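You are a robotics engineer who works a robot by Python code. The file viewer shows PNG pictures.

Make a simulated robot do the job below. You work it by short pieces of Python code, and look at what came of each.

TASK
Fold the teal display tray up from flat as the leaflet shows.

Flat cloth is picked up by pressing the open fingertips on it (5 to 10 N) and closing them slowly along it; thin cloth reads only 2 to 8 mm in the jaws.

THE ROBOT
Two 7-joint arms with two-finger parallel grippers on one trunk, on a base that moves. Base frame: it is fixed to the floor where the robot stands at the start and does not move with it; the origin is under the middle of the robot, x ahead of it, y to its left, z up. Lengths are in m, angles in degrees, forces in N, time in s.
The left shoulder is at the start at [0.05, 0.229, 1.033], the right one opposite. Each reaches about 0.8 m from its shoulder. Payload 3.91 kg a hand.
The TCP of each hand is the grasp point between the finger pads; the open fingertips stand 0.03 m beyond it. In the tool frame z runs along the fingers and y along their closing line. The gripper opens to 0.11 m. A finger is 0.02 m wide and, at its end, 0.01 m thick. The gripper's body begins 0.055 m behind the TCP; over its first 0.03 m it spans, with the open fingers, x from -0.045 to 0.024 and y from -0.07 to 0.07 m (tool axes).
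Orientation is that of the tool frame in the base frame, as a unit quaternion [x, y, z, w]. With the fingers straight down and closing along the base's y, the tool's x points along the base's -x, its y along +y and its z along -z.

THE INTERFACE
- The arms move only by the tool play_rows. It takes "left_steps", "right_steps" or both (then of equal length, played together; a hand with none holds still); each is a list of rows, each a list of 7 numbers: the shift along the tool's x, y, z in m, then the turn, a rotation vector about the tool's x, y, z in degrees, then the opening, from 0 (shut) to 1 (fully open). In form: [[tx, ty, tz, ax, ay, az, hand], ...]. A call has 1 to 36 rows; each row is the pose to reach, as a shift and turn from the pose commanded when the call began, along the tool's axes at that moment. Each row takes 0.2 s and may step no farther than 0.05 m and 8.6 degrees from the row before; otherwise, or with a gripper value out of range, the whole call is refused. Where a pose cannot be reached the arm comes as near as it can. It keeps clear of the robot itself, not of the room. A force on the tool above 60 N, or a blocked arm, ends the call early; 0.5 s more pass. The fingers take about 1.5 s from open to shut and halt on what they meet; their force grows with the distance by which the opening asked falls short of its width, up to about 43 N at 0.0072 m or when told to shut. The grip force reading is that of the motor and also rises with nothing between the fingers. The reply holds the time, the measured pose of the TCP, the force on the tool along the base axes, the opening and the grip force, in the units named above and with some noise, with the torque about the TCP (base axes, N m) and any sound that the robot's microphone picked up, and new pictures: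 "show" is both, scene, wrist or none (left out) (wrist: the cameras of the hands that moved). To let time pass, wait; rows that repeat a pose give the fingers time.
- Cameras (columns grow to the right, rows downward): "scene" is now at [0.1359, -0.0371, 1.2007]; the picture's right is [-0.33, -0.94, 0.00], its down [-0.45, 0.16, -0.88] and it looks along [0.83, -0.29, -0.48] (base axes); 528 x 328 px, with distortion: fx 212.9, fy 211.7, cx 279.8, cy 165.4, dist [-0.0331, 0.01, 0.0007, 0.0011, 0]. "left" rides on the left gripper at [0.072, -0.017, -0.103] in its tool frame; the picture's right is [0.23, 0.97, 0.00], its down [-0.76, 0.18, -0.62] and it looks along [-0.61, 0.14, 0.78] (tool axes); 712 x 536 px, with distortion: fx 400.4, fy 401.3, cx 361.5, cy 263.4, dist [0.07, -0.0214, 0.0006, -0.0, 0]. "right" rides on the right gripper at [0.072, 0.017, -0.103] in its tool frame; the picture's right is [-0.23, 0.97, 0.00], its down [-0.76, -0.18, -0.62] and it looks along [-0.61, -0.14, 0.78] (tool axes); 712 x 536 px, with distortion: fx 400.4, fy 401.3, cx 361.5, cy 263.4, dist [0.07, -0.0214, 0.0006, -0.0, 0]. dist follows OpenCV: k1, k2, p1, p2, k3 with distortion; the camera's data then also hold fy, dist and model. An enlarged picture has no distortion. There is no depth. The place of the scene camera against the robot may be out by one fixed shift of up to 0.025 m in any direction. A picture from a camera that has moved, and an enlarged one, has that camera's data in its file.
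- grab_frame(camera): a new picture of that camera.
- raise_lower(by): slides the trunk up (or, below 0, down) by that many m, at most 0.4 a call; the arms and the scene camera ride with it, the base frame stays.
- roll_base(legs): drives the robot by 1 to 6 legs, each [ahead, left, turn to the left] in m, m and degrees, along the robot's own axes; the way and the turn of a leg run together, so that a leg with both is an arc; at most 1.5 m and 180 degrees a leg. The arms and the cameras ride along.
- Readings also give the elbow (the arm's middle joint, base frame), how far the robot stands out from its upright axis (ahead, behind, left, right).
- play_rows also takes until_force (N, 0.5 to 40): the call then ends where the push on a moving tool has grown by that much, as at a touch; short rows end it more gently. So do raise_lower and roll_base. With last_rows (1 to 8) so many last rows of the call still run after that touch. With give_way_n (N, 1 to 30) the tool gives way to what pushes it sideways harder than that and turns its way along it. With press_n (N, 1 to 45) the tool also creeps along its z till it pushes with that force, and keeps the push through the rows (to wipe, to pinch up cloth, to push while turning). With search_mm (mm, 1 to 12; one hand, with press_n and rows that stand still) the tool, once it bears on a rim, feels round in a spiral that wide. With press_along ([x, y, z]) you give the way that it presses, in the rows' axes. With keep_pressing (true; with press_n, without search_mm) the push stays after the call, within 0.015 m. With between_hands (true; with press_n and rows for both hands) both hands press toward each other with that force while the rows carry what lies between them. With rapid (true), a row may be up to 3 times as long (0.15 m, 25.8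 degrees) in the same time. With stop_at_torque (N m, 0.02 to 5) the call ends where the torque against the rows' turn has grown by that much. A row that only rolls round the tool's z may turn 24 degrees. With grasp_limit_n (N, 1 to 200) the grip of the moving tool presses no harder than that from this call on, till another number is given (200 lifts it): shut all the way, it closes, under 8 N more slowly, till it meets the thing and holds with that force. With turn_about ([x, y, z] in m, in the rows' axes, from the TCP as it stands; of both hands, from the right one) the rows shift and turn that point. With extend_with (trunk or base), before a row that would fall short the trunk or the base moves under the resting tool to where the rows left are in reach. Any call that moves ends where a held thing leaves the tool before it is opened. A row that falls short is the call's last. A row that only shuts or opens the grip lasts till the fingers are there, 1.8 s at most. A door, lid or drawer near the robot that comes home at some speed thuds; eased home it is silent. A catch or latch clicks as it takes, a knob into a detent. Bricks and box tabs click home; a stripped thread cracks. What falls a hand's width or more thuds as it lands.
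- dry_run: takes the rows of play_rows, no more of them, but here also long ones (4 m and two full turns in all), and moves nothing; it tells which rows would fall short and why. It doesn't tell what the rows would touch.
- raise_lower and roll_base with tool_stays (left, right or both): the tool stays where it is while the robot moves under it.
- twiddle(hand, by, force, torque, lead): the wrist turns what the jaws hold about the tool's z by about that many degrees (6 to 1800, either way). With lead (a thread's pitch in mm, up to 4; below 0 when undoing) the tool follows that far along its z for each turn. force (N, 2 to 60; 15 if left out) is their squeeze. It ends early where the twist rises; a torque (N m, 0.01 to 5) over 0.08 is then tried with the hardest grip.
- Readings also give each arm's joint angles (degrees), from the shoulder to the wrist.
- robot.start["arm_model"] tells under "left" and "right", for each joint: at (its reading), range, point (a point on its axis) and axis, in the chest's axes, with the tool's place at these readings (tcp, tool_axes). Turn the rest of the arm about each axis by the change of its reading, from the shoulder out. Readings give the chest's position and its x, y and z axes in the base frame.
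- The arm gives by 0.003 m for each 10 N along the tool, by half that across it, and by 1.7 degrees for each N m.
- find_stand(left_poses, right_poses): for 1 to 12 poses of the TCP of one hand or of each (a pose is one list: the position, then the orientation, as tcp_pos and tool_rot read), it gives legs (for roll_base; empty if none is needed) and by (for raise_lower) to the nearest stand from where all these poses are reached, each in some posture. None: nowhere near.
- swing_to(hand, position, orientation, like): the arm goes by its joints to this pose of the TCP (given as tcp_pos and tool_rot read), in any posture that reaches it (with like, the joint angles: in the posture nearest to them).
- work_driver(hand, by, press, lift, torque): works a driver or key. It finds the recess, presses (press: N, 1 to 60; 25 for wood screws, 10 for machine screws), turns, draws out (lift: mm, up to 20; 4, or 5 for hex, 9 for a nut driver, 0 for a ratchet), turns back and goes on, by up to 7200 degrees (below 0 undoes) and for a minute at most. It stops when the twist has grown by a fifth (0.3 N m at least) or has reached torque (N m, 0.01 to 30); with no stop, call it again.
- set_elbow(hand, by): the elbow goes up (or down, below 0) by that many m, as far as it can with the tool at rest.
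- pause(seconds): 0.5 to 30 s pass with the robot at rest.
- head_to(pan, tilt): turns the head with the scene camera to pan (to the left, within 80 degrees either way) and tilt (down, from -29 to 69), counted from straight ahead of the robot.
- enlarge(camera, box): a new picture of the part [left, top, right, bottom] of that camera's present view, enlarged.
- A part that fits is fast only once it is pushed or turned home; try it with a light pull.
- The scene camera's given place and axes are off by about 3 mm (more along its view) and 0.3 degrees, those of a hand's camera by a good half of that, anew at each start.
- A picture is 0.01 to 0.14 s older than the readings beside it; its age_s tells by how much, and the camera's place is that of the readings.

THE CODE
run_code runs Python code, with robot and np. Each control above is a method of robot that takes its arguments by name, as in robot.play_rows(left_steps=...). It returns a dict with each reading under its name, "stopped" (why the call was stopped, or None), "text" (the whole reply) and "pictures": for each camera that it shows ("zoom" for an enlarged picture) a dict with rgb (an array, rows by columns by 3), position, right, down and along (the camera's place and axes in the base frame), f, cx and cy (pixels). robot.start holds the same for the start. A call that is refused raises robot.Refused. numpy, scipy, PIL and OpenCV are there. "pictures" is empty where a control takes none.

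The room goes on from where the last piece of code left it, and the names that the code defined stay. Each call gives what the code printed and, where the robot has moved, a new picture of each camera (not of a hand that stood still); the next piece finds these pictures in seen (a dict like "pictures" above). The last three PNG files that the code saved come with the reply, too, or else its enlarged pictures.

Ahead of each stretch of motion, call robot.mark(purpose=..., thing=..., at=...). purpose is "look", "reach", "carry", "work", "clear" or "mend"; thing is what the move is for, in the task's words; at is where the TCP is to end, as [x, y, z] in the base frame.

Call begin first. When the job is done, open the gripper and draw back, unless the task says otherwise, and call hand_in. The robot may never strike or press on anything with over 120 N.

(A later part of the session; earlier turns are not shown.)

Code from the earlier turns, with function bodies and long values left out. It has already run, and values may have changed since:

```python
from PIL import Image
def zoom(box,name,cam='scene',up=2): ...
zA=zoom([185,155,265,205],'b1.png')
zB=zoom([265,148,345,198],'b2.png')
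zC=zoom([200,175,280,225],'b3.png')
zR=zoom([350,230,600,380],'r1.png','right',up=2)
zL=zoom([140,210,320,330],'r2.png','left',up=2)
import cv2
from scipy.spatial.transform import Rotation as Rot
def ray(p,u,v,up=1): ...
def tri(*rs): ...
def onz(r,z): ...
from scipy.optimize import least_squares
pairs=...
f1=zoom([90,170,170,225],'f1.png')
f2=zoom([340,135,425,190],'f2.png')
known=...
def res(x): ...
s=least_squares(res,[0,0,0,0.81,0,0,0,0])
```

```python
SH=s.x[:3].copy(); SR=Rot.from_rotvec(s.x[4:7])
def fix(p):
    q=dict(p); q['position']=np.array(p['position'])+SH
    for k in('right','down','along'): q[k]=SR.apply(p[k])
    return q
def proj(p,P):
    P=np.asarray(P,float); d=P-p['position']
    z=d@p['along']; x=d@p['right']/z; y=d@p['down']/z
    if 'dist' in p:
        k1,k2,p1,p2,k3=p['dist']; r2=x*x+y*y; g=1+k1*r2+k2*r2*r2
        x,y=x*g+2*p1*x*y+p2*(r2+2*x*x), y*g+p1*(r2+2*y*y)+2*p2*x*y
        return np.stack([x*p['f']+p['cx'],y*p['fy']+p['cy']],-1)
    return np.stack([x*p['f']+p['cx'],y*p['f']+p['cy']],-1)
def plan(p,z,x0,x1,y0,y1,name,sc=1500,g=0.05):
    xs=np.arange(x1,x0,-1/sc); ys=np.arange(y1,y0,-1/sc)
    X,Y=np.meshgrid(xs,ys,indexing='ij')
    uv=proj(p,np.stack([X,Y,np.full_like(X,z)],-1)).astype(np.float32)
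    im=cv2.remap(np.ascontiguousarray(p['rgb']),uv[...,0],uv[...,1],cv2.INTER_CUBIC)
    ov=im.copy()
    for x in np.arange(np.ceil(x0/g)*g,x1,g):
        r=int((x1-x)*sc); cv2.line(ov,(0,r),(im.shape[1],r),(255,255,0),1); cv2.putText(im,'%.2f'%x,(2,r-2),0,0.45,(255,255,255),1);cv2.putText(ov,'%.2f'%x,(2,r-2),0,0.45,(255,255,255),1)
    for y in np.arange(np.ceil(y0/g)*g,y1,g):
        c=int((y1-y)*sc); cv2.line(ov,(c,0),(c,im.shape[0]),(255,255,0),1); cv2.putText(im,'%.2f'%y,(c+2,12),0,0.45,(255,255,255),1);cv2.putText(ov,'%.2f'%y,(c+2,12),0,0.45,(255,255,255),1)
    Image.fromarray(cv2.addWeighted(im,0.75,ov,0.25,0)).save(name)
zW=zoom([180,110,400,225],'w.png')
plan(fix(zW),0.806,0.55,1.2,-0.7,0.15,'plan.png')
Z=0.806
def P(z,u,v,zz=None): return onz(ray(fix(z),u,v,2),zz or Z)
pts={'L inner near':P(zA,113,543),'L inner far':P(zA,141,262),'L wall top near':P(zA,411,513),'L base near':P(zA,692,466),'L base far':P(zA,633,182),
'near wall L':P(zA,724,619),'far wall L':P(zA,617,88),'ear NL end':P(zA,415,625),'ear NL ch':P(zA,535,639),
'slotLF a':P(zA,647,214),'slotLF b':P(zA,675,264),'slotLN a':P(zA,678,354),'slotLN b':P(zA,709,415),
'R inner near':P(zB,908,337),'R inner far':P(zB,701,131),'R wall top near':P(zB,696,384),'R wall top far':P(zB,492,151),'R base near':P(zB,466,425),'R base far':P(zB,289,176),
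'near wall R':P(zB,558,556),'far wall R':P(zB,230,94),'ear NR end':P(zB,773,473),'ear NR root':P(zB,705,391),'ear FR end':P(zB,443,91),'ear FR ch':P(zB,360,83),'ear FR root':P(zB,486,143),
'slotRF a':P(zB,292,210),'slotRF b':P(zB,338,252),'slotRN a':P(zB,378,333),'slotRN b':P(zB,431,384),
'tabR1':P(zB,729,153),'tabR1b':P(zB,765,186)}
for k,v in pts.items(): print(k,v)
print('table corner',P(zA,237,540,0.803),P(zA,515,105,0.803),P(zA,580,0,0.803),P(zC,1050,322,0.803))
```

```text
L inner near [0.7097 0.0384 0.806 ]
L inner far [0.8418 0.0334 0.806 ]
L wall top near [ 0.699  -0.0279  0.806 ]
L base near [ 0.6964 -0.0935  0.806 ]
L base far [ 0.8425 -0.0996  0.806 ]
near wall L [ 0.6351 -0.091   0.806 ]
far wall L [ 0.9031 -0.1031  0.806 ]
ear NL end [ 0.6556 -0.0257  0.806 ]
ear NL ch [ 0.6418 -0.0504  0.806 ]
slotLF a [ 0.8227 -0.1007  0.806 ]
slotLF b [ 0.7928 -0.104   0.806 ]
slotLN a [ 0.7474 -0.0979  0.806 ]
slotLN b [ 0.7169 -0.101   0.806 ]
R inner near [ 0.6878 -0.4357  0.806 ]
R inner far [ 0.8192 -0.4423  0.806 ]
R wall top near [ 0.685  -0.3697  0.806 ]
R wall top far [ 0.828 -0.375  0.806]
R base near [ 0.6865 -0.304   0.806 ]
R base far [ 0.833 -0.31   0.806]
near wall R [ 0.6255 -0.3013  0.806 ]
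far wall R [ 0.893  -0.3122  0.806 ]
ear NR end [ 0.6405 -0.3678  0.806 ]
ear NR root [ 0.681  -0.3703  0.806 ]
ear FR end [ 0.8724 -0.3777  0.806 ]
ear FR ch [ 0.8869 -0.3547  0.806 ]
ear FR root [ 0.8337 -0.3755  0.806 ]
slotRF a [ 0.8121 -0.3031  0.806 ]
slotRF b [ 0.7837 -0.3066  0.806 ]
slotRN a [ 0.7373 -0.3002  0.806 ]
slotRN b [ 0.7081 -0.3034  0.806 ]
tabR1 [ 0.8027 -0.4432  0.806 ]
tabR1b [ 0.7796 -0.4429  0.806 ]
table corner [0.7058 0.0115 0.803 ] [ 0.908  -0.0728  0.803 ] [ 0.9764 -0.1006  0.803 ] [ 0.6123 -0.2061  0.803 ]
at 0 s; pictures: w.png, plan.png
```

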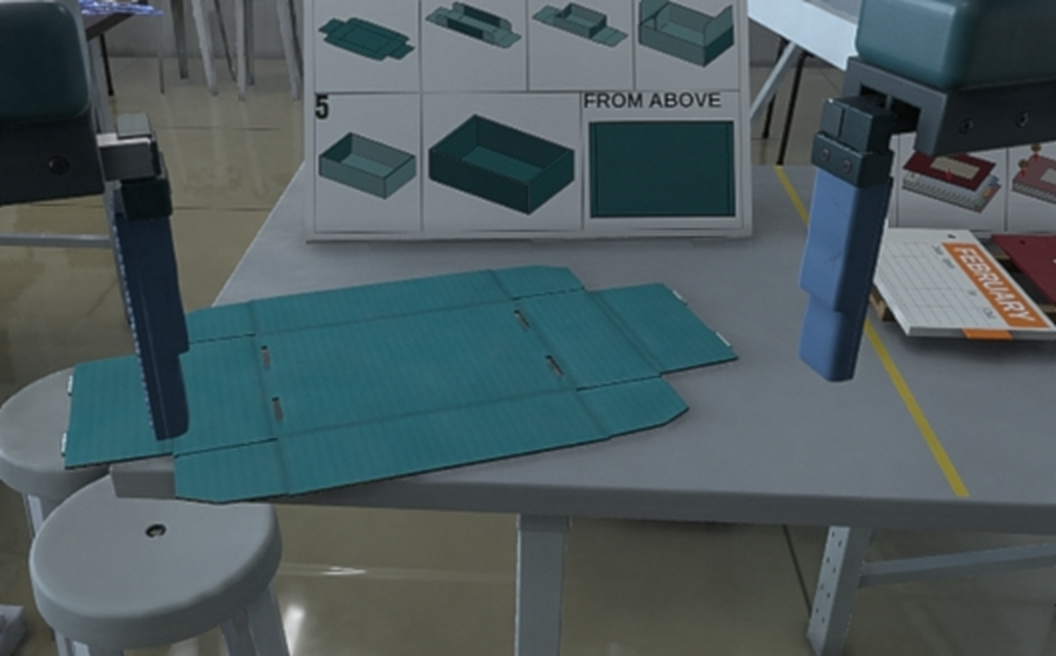

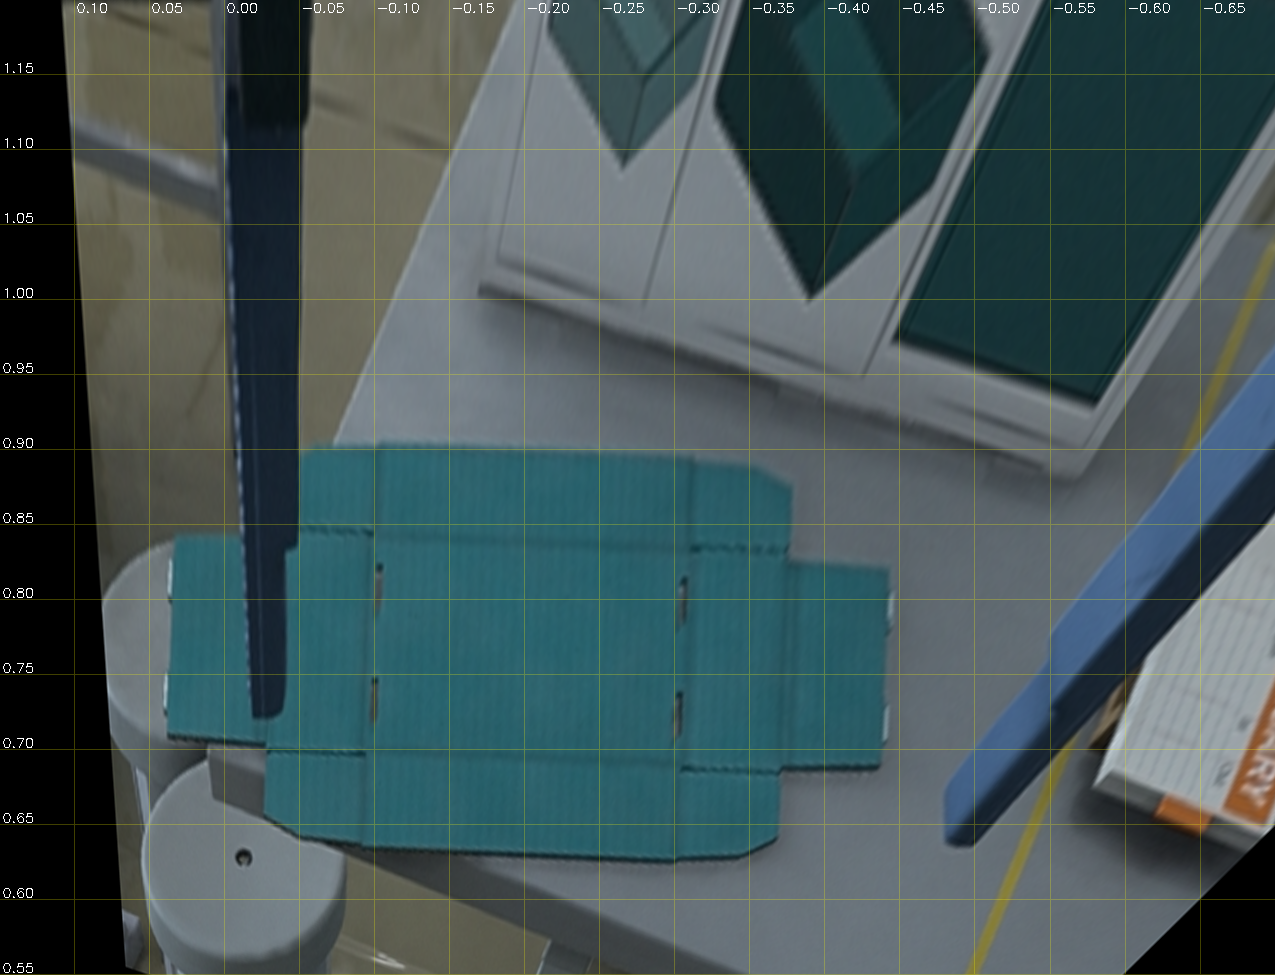

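```python
S0=fix(robot.start['pictures']['scene'])
for n,(u,v) in {'leg':(290,311),'stool f1':(209,291),'stool f2':(245,273),'leg2':(437,322)}.items(): print(n,onz(ray(S0,u,v),0))
AM=robot.start['arm_model']
def fk(h,q):
    m=AM[h];R=np.eye(3);t=np.zeros(3);pts=[]
    for i in range(7):
        p=np.array(m['point'][i]);a=np.array(m['axis'][i]);a=a/np.linalg.norm(a)
        pts.append(R@p+t)
        Ri=Rot.from_rotvec(a*np.radians(q[i]-m['at'][i])).as_matrix()
        t=t+R@(p-Ri@p);R=R@Ri
    return R@np.array(m['tcp'])+t,R@np.array(m['tool_axes']).T,np.array(pts)
def ik(h,p,Rm,q0):
    rg=np.array(AM[h]['range']);mid=rg.mean(1);hw=(rg[:,1]-rg[:,0])/2
    def r(q):
        pp,RR,_=fk(h,q)
        return np.r_[(pp-p)*1000,Rot.from_matrix(RR@Rm.T).as_rotvec()*200,0.5*((q-mid)/hw)**4,0.002*(q-q0)]
    s=least_squares(r,np.clip(q0,rg[:,0]+.1,rg[:,1]-.1),bounds=(rg[:,0],rg[:,1]),max_nfev=60)
    return s.x,np.linalg.norm(s.fun[:6]),np.min(hw-abs(s.x-mid))
DOWN=np.diag([-1.,1,-1])
def Rz(d):return Rot.from_euler('z',d,degrees=True).as_matrix()
def Ry(d):return Rot.from_euler('y',d,degrees=True).as_matrix()
def Rx(d):return Rot.from_euler('x',d,degrees=True).as_matrix()
def ori(away=0,left=0,yaw=0): # hand's top leans away / to the left
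    return Ry(away)@Rx(-left)@Rz(yaw)@DOWN
keys={'left':[((-0.125,0.09,-0.02),ori(-30)),((-0.055,0.09,0.04),ori(-30)),((0.13,0.14,-0.02),ori(25)),((0.055,0.14,0.04),ori(25)),((0.09,0.2,0.02),ori()),((0,0.27,-0.02),ori(0,40)),((0,0.12,0.1),ori(0,25)),((0,0.105,0.02),ori())],
'right':[((0,-0.09,0),ori()),((-0.09,-0.15,0.02),ori()),((0.09,-0.15,0.02),ori()),((0,-0.22,0),ori(0,-40)),((0,-0.08,0.1),ori(0,-25)),((0,-0.105,0.02),ori())]}
for D,hd,up in [(0.45,0,0),(0.45,0,0.1),(0.45,10,0.1),(0.42,10,0.1),(0.48,10,0.1),(0.45,10,0.16)]:
    print(D,hd,up)
    for h in keys:
        q=np.array(AM[h]['at']);o=[]
        for tip,Rm in keys[h]:
            p=Rz(hd)@(np.array(tip)-0.03*Rm[:,2])+[D,0,0.806-1.033-up]
            q,e,m=ik(h,p,Rz(hd)@Rm,q);o.append('%.0f/%.0f(e%.0f,w%.0f)'%(e,m,q[3],q[5]))
        print('  ',h,' '.join(o))
```

```text
leg [ 0.6864 -0.2836  0.    ]
stool f1 [0.9325 0.1119 0.    ]
stool f2 [ 0.9786 -0.1032  0.    ]
leg2 [ 0.3938 -0.959   0.    ]
0.45 0 0
   left 3/0(e144,w93) 0/10(e134,w82) 15/4(e8,w107) 0/13(e57,w102) 0/30(e81,w85) 0/9(e94,w74) 0/35(e104,w80) 0/32(e101,w83)
   right 34/0(e108,w63) 0/5(e124,w65) 34/0(e90,w67) 0/0(e99,w51) 0/4(e103,w56) 20/0(e106,w69)
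0.45 0 0.1
   left 0/8(e136,w88) 0/13(e131,w81) 26/4(e8,w95) 0/20(e54,w95) 0/36(e78,w78) 0/2(e86,w74) 0/39(e105,w76) 0/36(e99,w79)
   right 71/0(e112,w43) 3/0(e122,w52) 65/0(e96,w46) 35/0(e102,w33) 0/2(e105,w43) 53/0(e110,w48)
0.45 10 0.1
   left 0/12(e132,w94) 0/14(e130,w85) 3/6(e8,w98) 0/24(e66,w91) 0/37(e89,w78) 0/10(e102,w51) 0/30(e114,w71) 0/36(e103,w79)
   right 77/0(e110,w43) 0/0(e117,w52) 86/0(e95,w44) 64/0(e96,w38) 5/0(e98,w48) 60/0(e108,w47)
0.42 10 0.1
   left 0/9(e135,w98) 0/10(e134,w88) 0/23(e40,w92) 0/26(e77,w89) 0/37(e97,w78) 0/9(e108,w47) 0/23(e121,w70) 0/34(e110,w79)
   right 68/0(e114,w43) 0/0(e123,w53) 72/0(e98,w46) 54/0(e100,w37) 0/1(e104,w46) 50/0(e112,w48)
0.48 10 0.1
   left 0/16(e128,w89) 0/19(e125,w83) 24/6(e8,w95) 0/21(e54,w94) 0/37(e80,w78) 0/10(e96,w55) 0/37(e107,w71) 0/36(e96,w79)
   right 88/0(e106,w42) 8/0(e111,w51) 102/0(e92,w43) 75/0(e92,w38) 19/0(e94,w48) 71/0(e104,w46)
0.45 10 0.16
   left 0/16(e124,w89) 0/20(e124,w84) 15/6(e8,w90) 0/29(e61,w86) 0/42(e85,w73) 0/5(e95,w51) 0/32(e112,w68) 0/38(e99,w77)
   right 109/0(e112,w33) 34/0(e118,w38) 115/0(e98,w34) 91/0(e99,w25) 30/0(e102,w35) 90/0(e110,w36)
at 0 s; pictures: none, as the robot has not moved
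```

```python
rng=np.random.default_rng(0)
def best(h,p,Rm,n=8):
    rg=np.array(AM[h]['range']);out=[]
    for i in range(n):
        q0=rg.mean(1)+(rng.random(7)-.5)*(rg[:,1]-rg[:,0])*0.7
        q,e,m=ik(h,p,Rm,q0)
        if e<1: out.append((m,q))
    out.sort(key=lambda t:-t[0]);return out
D,hd,up=0.42,8,0.1
for h in keys:
    tip,Rm=keys[h][0]
    p=Rz(hd)@(np.array(tip)-0.03*Rm[:,2])+[D,0,0.806-1.033-up]
    o=best(h,p,Rz(hd)@Rm)
    for m,q in o[:4]: print(h,round(m),q.round(0))
    q=o[0][1]
    for tip,Rm in keys[h]:
        p=Rz(hd)@(np.array(tip)-0.03*Rm[:,2])+[D,0,0.806-1.033-up]
        q,e,m=ik(h,p,Rz(hd)@Rm,q);print('    ',tip,round(e),round(m),q.round(0),fk(h,q)[2][3])
print(robot.find_stand(left_poses=[[0.64,-0.11,0.82,0,1,0,0],[0.9,-0.06,0.82,0,1,0,0]],right_poses=[[0.76,-0.29,0.84,0,1,0,0],[0.86,-0.35,0.85,0,1,0,0]])['text'])
```

```text
left 8 [ -13.    6.  -50.  136.  148.  103. -136.]
left 8 [  76.   16. -120.  136. -145.  100.  -44.]
left 8 [-19.   1. -46. 136. -36. -99.  37.]
left 8 [  71.   18. -116.  136. -148.  103.  -48.]
     (-0.125, 0.09, -0.02) 0 8 [ -20.   -1.  -45.  136.  143.   97. -145.] [-0.0441  0.2089 -0.2954]
     (-0.055, 0.09, 0.04) 0 4 [  -3.  -10.  -36.  135.  148.  111. -156.] [ 0.0495  0.1641 -0.3038]
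     (0.13, 0.14, -0.02) 4 0 [  61.  -12.   22.   31.  158.  115. -172.] [ 0.3261  0.1722 -0.1306]
     (0.055, 0.14, 0.04) 54 0 [ 100.  -23.  147.   50.   40.   92. -172.] [0.3382 0.1179 0.0335]
     (0.09, 0.2, 0.02) 89 0 [ 105.  -23.  147.   64.   36.   66. -172.] [0.3343 0.1179 0.058 ]
     (0, 0.27, -0.02) 220 0 [ 103.  -16.  147.   76.   48.   65. -172.] [0.347  0.1553 0.0538]
     (0, 0.12, 0.1) 171 0 [ 114.  -23.  147.   67.   55.   89. -172.] [0.3213 0.1179 0.1029]
     (0, 0.105, 0.02) 151 0 [  97.  -23.  147.   49.   43.   86. -172.] [0.3397 0.1179 0.0163]
right 37 [  90.   27. -110.  100.  -93.   70. -114.]
right 28 [ 72.  30. -88. 100.  74. -87.  63.]
right 22 [ 65.  29. -78. 100.  68. -93.  61.]
right 13 [  55.   26.  -66.  100.   60. -102.   57.]
     (0, -0.09, 0) 0 39 [  84.   29. -103.  100.  -98.   76. -115.] [ 0.3293 -0.3613 -0.0316]
     (-0.09, -0.15, 0.02) 0 20 [  84.   48. -102.  124. -102.   79. -110.] [ 0.2721 -0.4446 -0.0264]
     (0.09, -0.15, 0.02) 0 36 [  85.   28.  -99.   79.  -92.   78. -136.] [ 0.3328 -0.3548 -0.0264]
     (0, -0.22, 0) 0 3 [  45.   55.  -54.   88.  -75.   75. -169.] [ 0.194  -0.4725 -0.1283]
     (0, -0.08, 0.1) 0 38 [  77.   43.  -78.  106.  -84.   75. -128.] [ 0.2851 -0.4253 -0.052 ]
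     (0, -0.105, 0.02) 0 36 [  85.   32. -100.  102.  -97.   79. -117.] [ 0.3223 -0.3762 -0.0261]
legs: [[0.375, -0.15, 0.0]]
by: 0.0
at 0 s; pictures: scene
```

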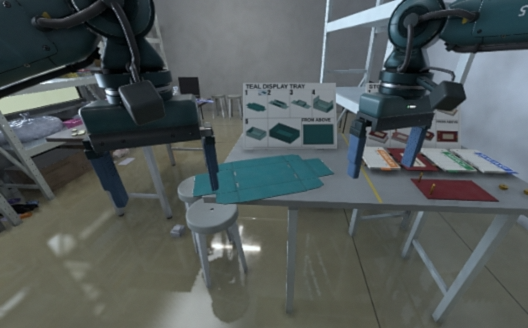

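```python
q0=np.array(AM['right']['at'])
tp=np.array([0.42,-0.17,1.0-1.033])
q1,e,m=ik('right',tp,Rz(7.4)@DOWN,np.array([85,30,-100,100,-97,78,-115.]));print(q1,e,m)
for t in np.linspace(0,1,9):
    p,Rm,pts=fk('right',q0+(q1-q0)*t);print(p+[0,0,1.033],Rm[:,2],pts[3]+[0,0,1.033])
d=robot.dry_run(right_steps=[[-0.05,0.12,0.1,0,0,-7,1],[-0.055,0.22,0.3,0,0,-7,1]]);print(d['text'])
```

```text
[ 123.3792   41.7504 -103.2552  104.2293  -63.9543   93.3897 -127.0466] 0.0006530021472450475 21.61027332348567
[ 0.3861 -0.3183  1.0348] [ 0.0001  0.0002 -1.    ] [ 0.1221 -0.4623  1.225 ]
[ 0.3644 -0.3855  1.0343] [ 0.0762  0.1319 -0.9883] [ 0.0651 -0.4994  1.1851]
[ 0.3517 -0.4138  1.0089] [ 0.1257  0.2959 -0.9469] [ 0.0388 -0.525   1.1264]
[ 0.3586 -0.402   0.9775] [ 0.128   0.4526 -0.8825] [ 0.0482 -0.5378  1.067 ]
[ 0.3795 -0.3576  0.9577] [ 0.0728  0.5579 -0.8267] [ 0.0884 -0.5371  1.0247]
[ 0.4008 -0.2951  0.9558] [-0.0178  0.5747 -0.8181] [ 0.1463 -0.5236  1.0128]
[ 0.4127 -0.2325  0.9662] [-0.091   0.4821 -0.8714] [ 0.2045 -0.4985  1.036 ]
[ 0.4164 -0.1869  0.9809] [-0.0914  0.2819 -0.9551] [ 0.2455 -0.4635  1.0902]
[ 0.42 -0.17  1.  ] [ 0.  0. -1.] [ 0.2565 -0.4209  1.1635]
right hand would fall short: row 2 (row 2: joint 1, 2 at its end (1 is at the shoulder); short by 0.102 m and 0.0 degrees; another posture of the arm reaches the last pose; with extend_with the robot looks for a place from which the rows are in reach)
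at 0 s; pictures: scene
```

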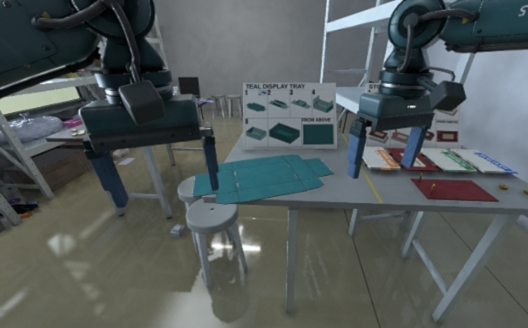

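```python
def show(r,keys=('stopped','time_s','left_tcp_pos','left_contact_force','left_opening','right_tcp_pos','right_contact_force','right_opening')):
    print(r['text'])
robot.mark(purpose='reach',thing='teal display tray blank',at=[0.755,-0.175,1.14])
r=robot.raise_lower(by=0.1)
r=robot.roll_base(legs=[[0.350,-0.099,-10]]);print(r['stopped'])
r=robot.head_to(pan=0,tilt=56);show(r)
zW=zoom([150,100,410,262],'w.png')
```

```text
None
time_s: 5.3
left_tcp_pos: [0.7585, -0.1774, 1.1416]
left_tool_rot: [0.086, 0.996, 0.0, 0.0]
left_contact_force: [-0.4, 0.6, -0.2]
left_wrist_torque: [0.01, -0.06, 0.03]
left_opening: 0.1101
left_grasp_force: 0.0
left_joint angles: [107.0, 15.8, -74.7, 88.7, -73.1, 109.6, -102.0]
left_elbow: [0.7316, 0.1019, 1.2268]
right_tcp_pos: [0.6704, -0.5104, 1.1346]
right_tool_rot: [0.085, 0.996, 0.0, -0.001]
right_contact_force: [1.7, 0.1, 0.3]
right_wrist_torque: [0.0, -0.02, 0.0]
right_opening: 0.1102
right_grasp_force: 0.0
right_joint angles: [-15.7, 129.5, 29.9, 106.4, -51.2, 87.6, -148.5]
right_elbow: [0.3861, -0.606, 1.3232]
trunk travel left (down, up): [-0.352, 0.151]
robot x, y, heading: [0.3467, -0.1298, -10.0]
stands out: [0.461, 0.295, 0.359, 0.537]
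chest position: [0.3456, -0.131, 1.1318]
chest axes: [[0.9852, -0.1717, 0.0], [0.1717, 0.9852, 0.0], [0.0, 0.0, 1.0]]
head pan, tilt: [0.0, 56.0]
at 5 s; pictures: scene, right, left, w.png
```

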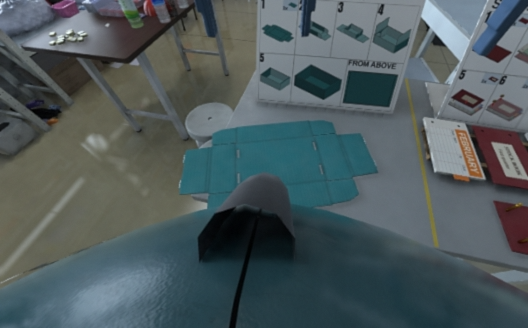

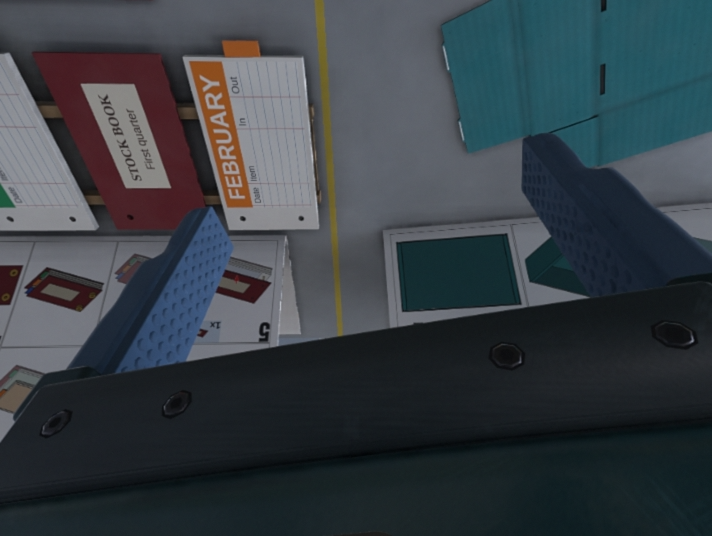

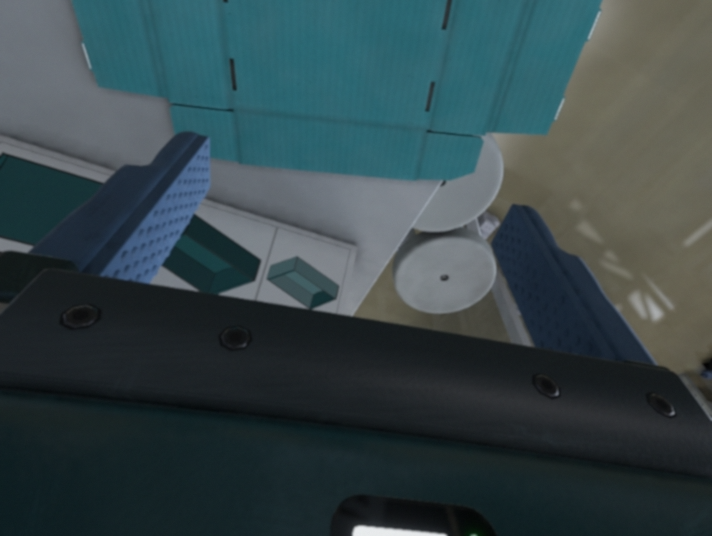

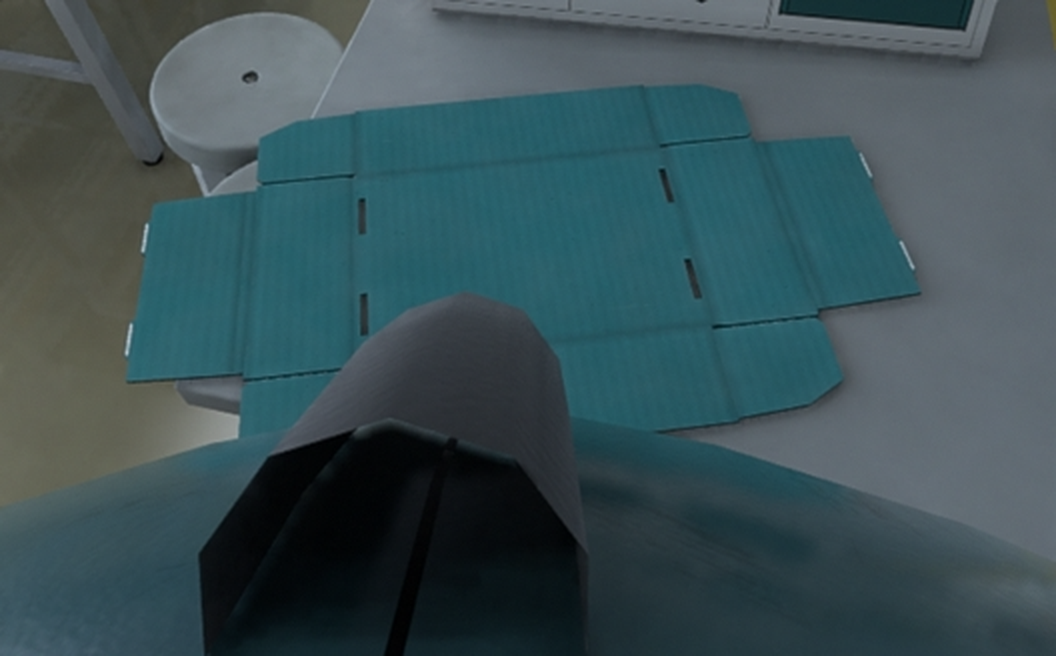

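```python
print({k:v for k,v in zW.items() if k!='rgb'})
zL1=zoom([60,0,280,165],'a1.png','left',2)
zL2=zoom([390,0,640,188],'a2.png','left',2)
zR1=zoom([420,0,660,180],'a3.png','right',2)
```

```text
{'position': array([ 0.4583, -0.1498,  1.2518]), 'right': array([-0.1708, -0.9853,  0.    ]), 'down': array([-0.8172,  0.1417, -0.5586]), 'along': array([ 0.5504, -0.0954, -0.8294]), 'f': 422.1, 'cx': 264.1, 'cy': 132.5, 'age_s': 0.037}
at 5 s; pictures: a1.png, a2.png, a3.png
```

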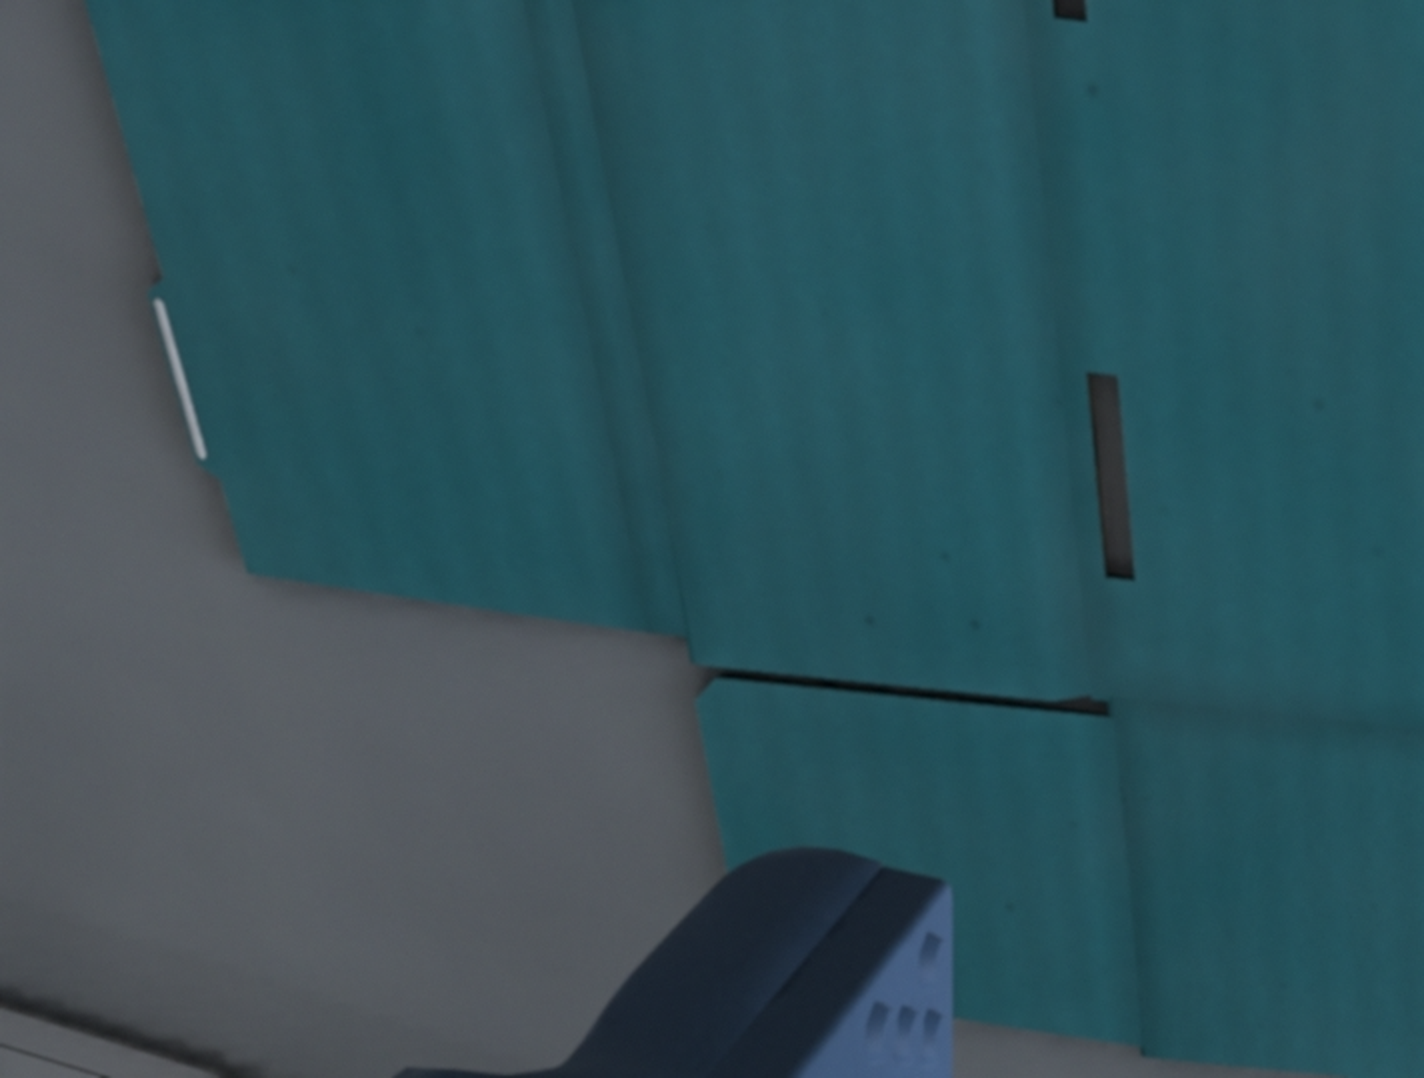

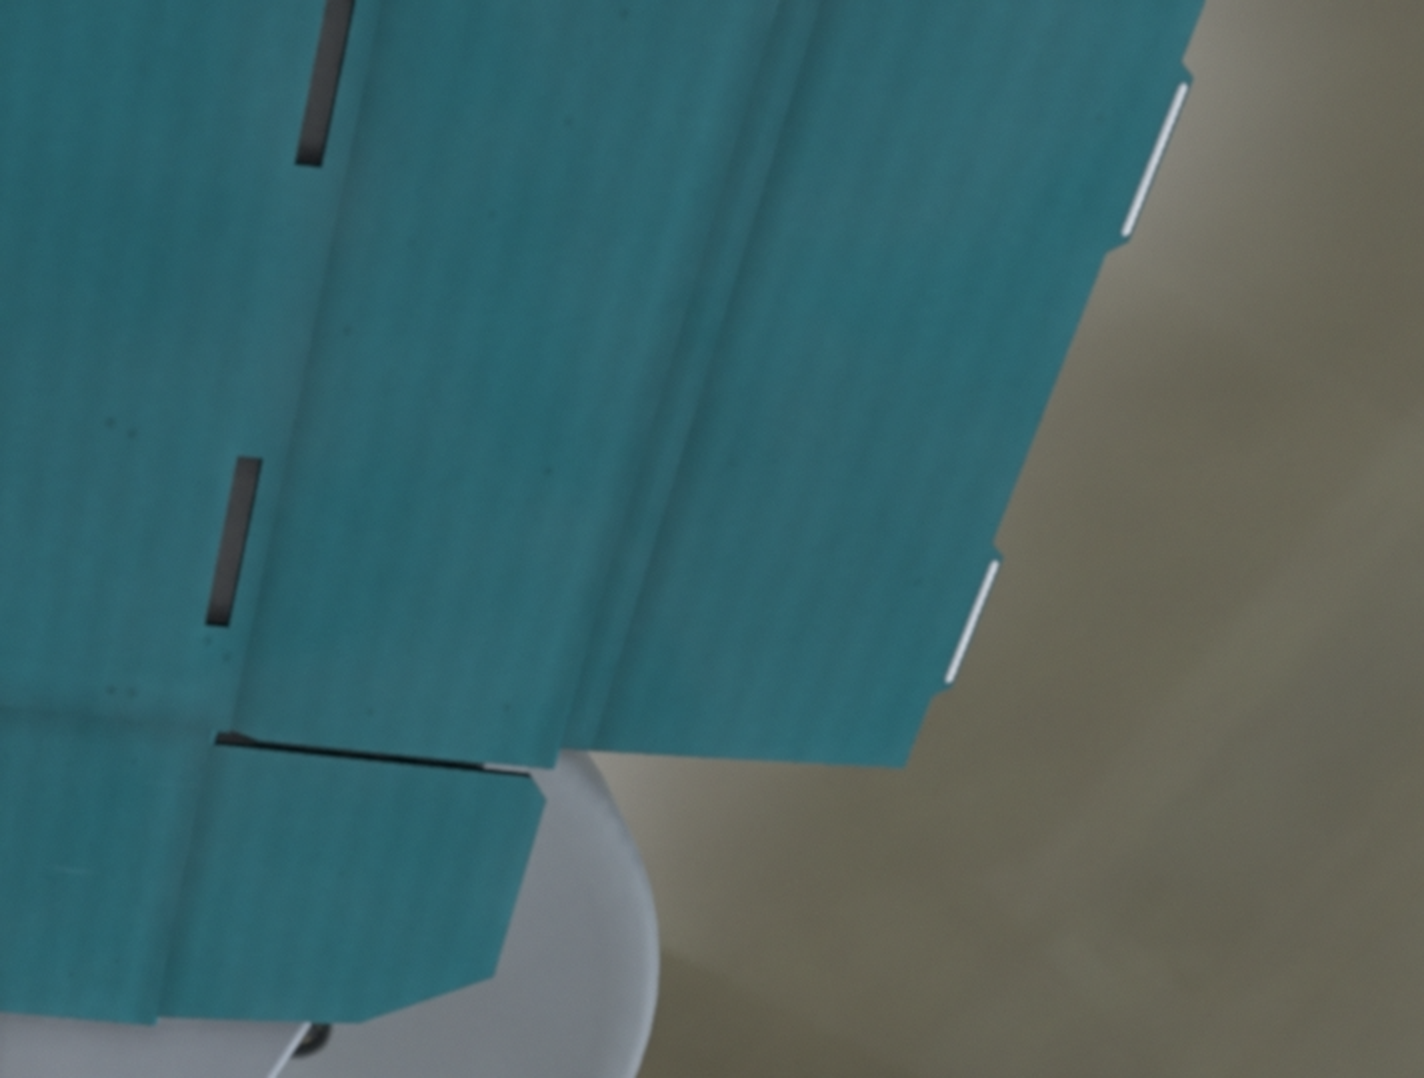

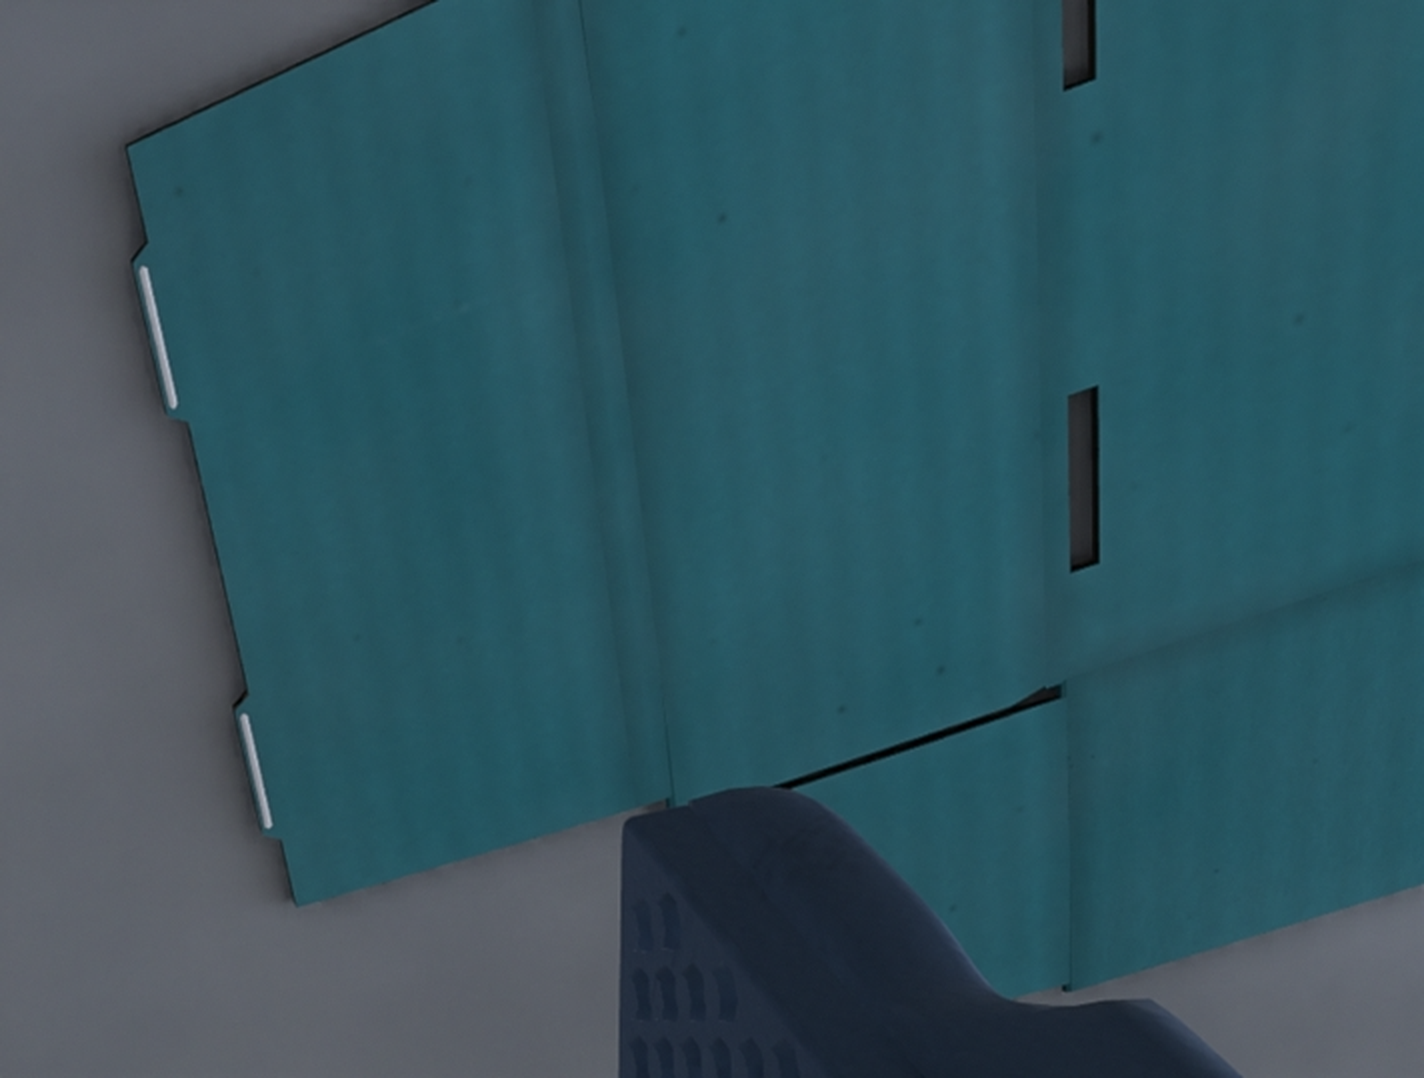

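```python
for n,l,rr in [('inner far',(247,573),(297,906)),('slot a',(1088,373),(1068,396)),('slot b',(1134,579),(1099,563)),('slot c',(1086,21),(1096,78)),('cut',(1109,715),(1061,697)),('wall',(1143,1056),(1069,990)),('spot',(869,621),(842,710))]:
    print(n,tri(ray(zL1,*l,2),ray(zR1,*rr,2)))
Z=0.806
def Q(z,u,v,zz=None): return onz(ray(z,u,v,2),zz or Z)
p={'cutFL':Q(zL2,217,738),'cutFR':Q(zL1,1109,709),'cutFR_r':Q(zR1,1061,691),'wallFL':Q(zL2,155,1025),'wallFR':Q(zL1,1143,1056),'innerFL':Q(zL2,906,768),'innerFR':Q(zL1,247,573),'innerFR_r':Q(zR1,297,906),'innerNR_r':Q(zR1,128,148),
'slotLF1':Q(zL2,238,457),'slotLF2':Q(zL2,228,627),'slotLN':Q(zL2,296,164),'slotRF1':Q(zL1,1117,375),'slotRF2':Q(zL1,1107,577),'slotRN':Q(zL1,1086,21),
'creaseL':Q(zL2,285,460),'top1L':Q(zL2,640,460),'top2L':Q(zL2,682,460),'creaseR':Q(zL1,1066,375),'top1R':Q(zL1,640,375),'top2R':Q(zL1,597,375),'creaseF':Q(zL2,50,718),'earL':Q(zL2,545,800),'earL2':Q(zL2,494,976),'earL3':Q(zL2,360,1022),'tab':Q(zL2,1001,558),'tableL':Q(zL2,305,1025,0.803),'tableL2':Q(zL2,486,766,0.803)}
TH=-2.6;C=np.array([0.7646,-0.2018,0.806])
for k,v in p.items(): print(k,v,Rz(-TH)@(v-C))
for k,uv in {'cutFL':(354,176),'cutFR':(661,145),'cutNR':(713,326),'wallFL':(354,111),'wallFR':(643,86),'wallNR':(738,421),'innerNL':(128,381),'innerFL':(154,203),'innerNR':(920,292),'innerFR':(849,137)}.items():
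    print('scene',k,Rz(-TH)@(Q(fix(zW),*uv)-C))
```

```text
inner far (array([ 0.8232, -0.443 ,  0.8024]), [0.0001, 0.0001])
slot a (array([ 0.7857, -0.3061,  0.8039]), [0.0004, 0.0004])
slot b (array([ 0.8152, -0.303 ,  0.8045]), [0.0002, 0.0002])
slot c (array([ 0.74  , -0.2998,  0.8044]), [0.0006, 0.0006])
cut (array([ 0.837 , -0.3101,  0.8038]), [0.0001, 0.0001])
wall (array([ 0.8963, -0.3122,  0.804 ]), [0.0001, 0.0001])
spot (array([ 0.8243, -0.3459,  0.8041]), [0.0002, 0.0002])
cutFL [ 0.8443 -0.1003  0.806 ] [0.075 0.105 0.   ]
cutFR [ 0.8354 -0.3093  0.806 ] [ 0.0756 -0.1042  0.    ]
cutFR_r [ 0.8346 -0.3109  0.806 ] [ 0.0749 -0.1058  0.    ]
wallFL [ 0.9044 -0.1034  0.806 ] [0.1351 0.1046 0.    ]
wallFR [ 0.8954 -0.3116  0.806 ] [ 0.1356 -0.1037  0.    ]
innerFL [0.8423 0.0321 0.806 ] [0.0671 0.2372 0.    ]
innerFR [ 0.8222 -0.4409  0.806 ] [ 0.0684 -0.2362  0.    ]
innerFR_r [ 0.8213 -0.4433  0.806 ] [ 0.0676 -0.2386  0.    ]
innerNR_r [ 0.6906 -0.4378  0.806 ] [-0.0632 -0.2392  0.    ]
slotLF1 [ 0.7943 -0.1046  0.806 ] [0.0252 0.0985 0.    ]
slotLF2 [ 0.8236 -0.1015  0.806 ] [0.0544 0.1028 0.    ]
slotLN [ 0.7487 -0.1026  0.806 ] [-0.0204  0.0984  0.    ]
slotRF1 [ 0.7857 -0.3014  0.806 ] [ 0.0256 -0.0985  0.    ]
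slotRF2 [ 0.8149 -0.3069  0.806 ] [ 0.055  -0.1027  0.    ]
slotRN [ 0.7404 -0.2996  0.806 ] [-0.0197 -0.0988  0.    ]
creaseL [ 0.7943 -0.0962  0.806 ] [0.0248 0.1068 0.    ]
top1L [ 0.7906 -0.0337  0.806 ] [0.0183 0.1691 0.    ]
top2L [ 0.7902 -0.0263  0.806 ] [0.0176 0.1765 0.    ]
creaseR [ 0.7861 -0.309   0.806 ] [ 0.0264 -0.1061  0.    ]
top1R [ 0.7898 -0.3726  0.806 ] [ 0.033  -0.1695  0.    ]
top2R [ 0.7902 -0.3791  0.806 ] [ 0.0336 -0.1759  0.    ]
creaseF [ 0.8423 -0.1323  0.806 ] [0.0745 0.073  0.    ]
earL [ 0.8526 -0.0352  0.806 ] [0.0804 0.1704 0.    ]
earL2 [ 0.8895 -0.0365  0.806 ] [0.1173 0.1708 0.    ]
earL3 [ 0.9012 -0.0615  0.806 ] [0.1301 0.1463 0.    ]
tab [0.8032 0.036  0.806 ] [0.0278 0.2393 0.    ]
tableL [ 0.904  -0.0719  0.803 ] [ 0.1334  0.136  -0.003 ]
tableL2 [ 0.8478 -0.0472  0.803 ] [ 0.0761  0.1582 -0.003 ]
scene cutFL [0.0732 0.1053 0.    ]
scene cutFR [ 0.0752 -0.1066  0.    ]
scene cutNR [-0.0709 -0.1072  0.    ]
scene wallFL [0.1344 0.1049 0.    ]
scene wallFR [ 0.1337 -0.1056  0.    ]
scene wallNR [-0.1323 -0.1062  0.    ]
scene innerNL [-0.0655  0.235   0.    ]
scene innerFL [0.0661 0.2368 0.    ]
scene innerNR [-0.063  -0.2389  0.    ]
scene innerFR [ 0.0663 -0.2384  0.    ]
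at 5 s; pictures: none, as the robot has not moved
```

```python
from scipy.interpolate import PchipInterpolator
from scipy.spatial.transform import Slerp
BX={'c':np.array([0.7672,-0.2020,0.804]),'th':-2.65}
def W(p): return BX['c']+Rz(BX['th'])@np.array(p,float)
def B(p): return Rz(-BX['th'])@(np.array(p,float)-BX['c'])
print('table',B(P(zA,237,540,0.801)),B(P(zC,1050,322,0.801)),B(Q(zR,1150,338,0.801)),B(Q(zR,10,185,0.801)),B(Q(zL,995,785,0.801)),'wall corner',B(Q(zL,541,428,0.804)),B(Q(zR,431,464,0.804)),B(P(zC,528,356,0.804)))
CMD={};LAST={'r':r}
def sync(r,hs=('left','right')):
    for h in hs:
        o=CMD[h][2] if h in CMD else 0.11
        CMD[h]=(np.array(r[h+'_tcp_pos']),Rot.from_quat(r[h+'_tool_rot']).as_matrix(),o)
sync(r)
def pose(pt,Rm,o,tool=(0,0,0.03)):
    "box-frame point pt is where the tool-frame point `tool` is to be"
    Rw=Rz(BX['th'])@Rm
    return (W(pt)-Rw@np.array(tool,float),Rw,o)
def path(start,ws,step=0.035,ang=7,n=None,ease=True):
    ws=[start]+list(ws)
    P_=np.array([w[0] for w in ws]);Rs=Rot.from_matrix([w[1] for w in ws]);O=np.array([w[2] for w in ws])
    d=np.maximum.reduce([np.linalg.norm(np.diff(P_,axis=0),axis=1)/step,np.degrees((Rs[1:]*Rs[:-1].inv()).magnitude())/ang,abs(np.diff(O))/0.014,np.full(len(ws)-1,0.05)])
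    t=np.r_[0,np.cumsum(d)]
    n=n or int(np.ceil(t[-1]*(1.1 if ease else 1)))
    u=np.arange(1,n+1)/n
    if ease: u=u-0.25*np.sin(2*np.pi*u)/(2*np.pi)
    u=np.clip(u*t[-1],0,t[-1])
    return list(zip(PchipInterpolator(t,P_)(u),Slerp(t,Rs)(u).as_matrix(),np.interp(u,t,O)))
def rows(h,ps):
    p0,R0,_=CMD[h]
    return [[float(x) for x in np.r_[R0.T@(p-p0),np.degrees(Rot.from_matrix(R0.T@Rm).as_rotvec()),np.clip(o/0.11,0,1)]] for p,Rm,o in ps]
def brief(r):
    print('t',r['time_s'],'stopped:',r['stopped'])
    for h in('left','right'):
        if h+'_tcp_pos' in r:
            Rm=Rot.from_quat(r[h+'_tool_rot']).as_matrix()
            print(' ',h,'tip(box)',B(np.array(r[h+'_tcp_pos'])+0.03*Rm[:,2]),'F',r[h+'_contact_force'],'T',r[h+'_wrist_torque'],'open',r[h+'_opening'],'grip',r[h+'_grasp_force'],'q',r[h+'_joint angles'])
    for l in r['text'].split('\n'):
        if not l.startswith(('left_','right_','time_s','trunk','robot x','stands','chest','head')): print('  |',l)
def go(left=None,right=None,dry=False,purpose=None,thing=None,**kw):
    d={h:list(p) for h,p in(('left',left),('right',right)) if p}
    n=max(len(p) for p in d.values())
    for h in d: d[h]+=[d[h][-1]]*(n-len(d[h]))
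    a={h+'_steps':rows(h,p) for h,p in d.items()}
    if dry: print('dry',n,robot.dry_run(**a)['text']);return
    if purpose: robot.mark(purpose=purpose,thing=thing,at=[float(x) for x in d[kw.pop('main',list(d)[0])][-1][0]])
    r=robot.play_rows(**a,**kw);LAST['r']=r
    for h in d: CMD[h]=d[h][-1]
    if r['stopped'] or 'press_n' in kw or 'give_way_n' in kw: sync(r,list(d))
    brief(r);return r
EF=(-0.01,0,0.03)   # leading tip edge, away from the camera side
RN=ori(-33)
pL=path(CMD['left'],[pose((-0.115,0.085,0.13),ori(-22),0.03,EF),pose((-0.158,0.097,0.025),RN,0,EF),pose((-0.123,0.097,-0.027),RN,0,EF)],step=0.03)
go(left=pL,dry=True)
```

```text
table [-0.0682  0.2109 -0.003 ] [-0.152 -0.012 -0.003] [-0.1368  0.0294 -0.003 ] [-0.2103 -0.1741 -0.003 ] [-0.0847  0.1719 -0.003 ] wall corner [-0.1369  0.1056  0.    ] [-0.1319 -0.1062  0.    ] [-0.1344  0.1046  0.    ]
dry 16 left hand would fall short: row 10, 11, 12, 13, 14, 15 (row 10: joint 4 at its end (1 is at the shoulder); short by 0.023 m and 2.0 degrees; another posture of the arm reaches the last pose; with extend_with the robot looks for a place from which the rows are in reach)
at 5 s; pictures: scene
```

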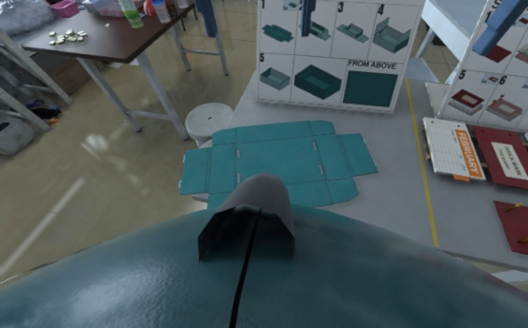

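```python
RN=ori(-30)
pL=path(CMD['left'],[pose((-0.11,0.08,0.13),ori(-10),0.02,EF),pose((-0.150,0.097,0.018),ori(-22),0,EF),pose((-0.123,0.097,-0.030),RN,0,EF)],step=0.03)
def wallarc(sg,a,angs,Rm,tool,r=0.05,o=0):
    return [pose((sg*(0.072+r*np.cos(np.radians(t))),a,r*np.sin(np.radians(t))-0.001),Rm,o,tool) for t in angs]
arc=path(pL[-1],wallarc(-1,0.097,[0,15,30,45,60,75,90,100,110],RN,EF),step=0.011)
go(left=pL+arc,dry=True)
for p,Rm,o in pL[-6:]: print(B(p+Rm@np.array(EF)),o)
def chest(r):
    return np.array(r['chest position']),np.array(r['chest axes']).T
cp,cR=chest(LAST['r'])
hp=pose((0,-0.085,0.09),ori(),0.11)
q1,e,m=ik('right',cR.T@(hp[0]-cp),cR.T@hp[1],np.array([85,30,-100,100,-97,78,-115.]));print(q1,e,m)
for t in np.linspace(0,1,9):
    p,Rm,pts=fk('right',q0+(q1-q0)*t);print(cp+cR@p,cR@Rm[:,2],cp+cR@pts[3])
```

```text
dry 28 left hand would fall short: row 11 (row 11: the arm would meet the robot's body; short by 0.012 m and 1.0 degrees; another posture of the arm reaches the last pose; with extend_with the robot looks for a place from which the rows are in reach)
[-0.136   0.091   0.0756] 0.010190900987056621
[-0.1458  0.095   0.0494] 0.005585501834285633
[-0.15    0.0969  0.0259] 0.0014190979884579139
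[-0.147   0.0971  0.0055] 0.0
[-0.1367  0.0972 -0.0128] 0.0
[-0.123  0.097 -0.03 ] 0.0
[  96.6152   28.3215 -101.3087  101.8654  -85.9297   80.845  -114.5931] 0.00024472599284906967 34.15496935702801
[ 0.6713 -0.5109  1.1336] [ 0.0001  0.0002 -1.    ] [ 0.3865 -0.6074  1.3238]
[ 0.6458 -0.5816  1.1115] [ 0.088   0.1133 -0.9897] [ 0.3317 -0.6399  1.2748]
[ 0.6339 -0.6105  1.062 ] [ 0.147   0.2542 -0.9559] [ 0.3073 -0.6622  1.2089]
[ 0.6474 -0.5949  1.005 ] [ 0.1605  0.3963 -0.904 ] [ 0.3183 -0.6735  1.1414]
[ 0.6803 -0.5411  0.9603] [ 0.1177  0.5031 -0.8562] [ 0.3615 -0.6727  1.0879]
[ 0.7162 -0.4636  0.9363] [ 0.0314  0.5358 -0.8438] [ 0.4267 -0.6591  1.0607]
[ 0.7409 -0.3823  0.9281] [-0.0543  0.4644 -0.884 ] [ 0.4996 -0.6323  1.0657]
[ 0.753  -0.318   0.9252] [-0.0793  0.2792 -0.9569] [ 0.5649 -0.5927  1.1015]
[ 0.7633 -0.2869  0.924 ] [ 0.  0. -1.] [ 0.6098 -0.5413  1.1603]
at 5 s; pictures: scene
```

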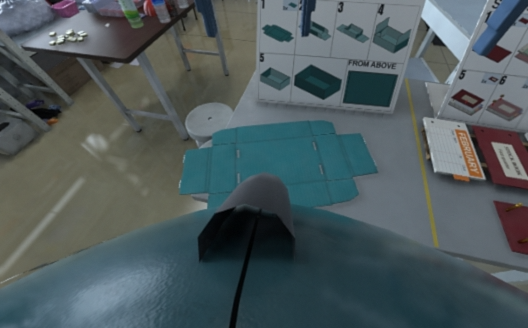

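```python
pL=path(CMD['left'],[pose((-0.10,0.095,0.13),ori(-4),0.02,EF),pose((-0.148,0.10,0.018),ori(-18),0,EF),pose((-0.123,0.097,-0.030),RN,0,EF)],step=0.03)
go(left=pL+arc,dry=True)
for p,Rm,o in pL[-6:]: print(B(p+Rm@np.array(EF)),o)
```

```text
dry 28 every row is in reach
[-0.1311  0.0987  0.0745] 0.009963287609194326
[-0.1428  0.0996  0.049 ] 0.005461646901403749
[-0.1479  0.1     0.0259] 0.0013891110504800942
[-0.145   0.0997  0.0056] 0.0
[-0.1356  0.0986 -0.0127] 0.0
[-0.123  0.097 -0.03 ] 0.0
at 5 s; pictures: scene
```

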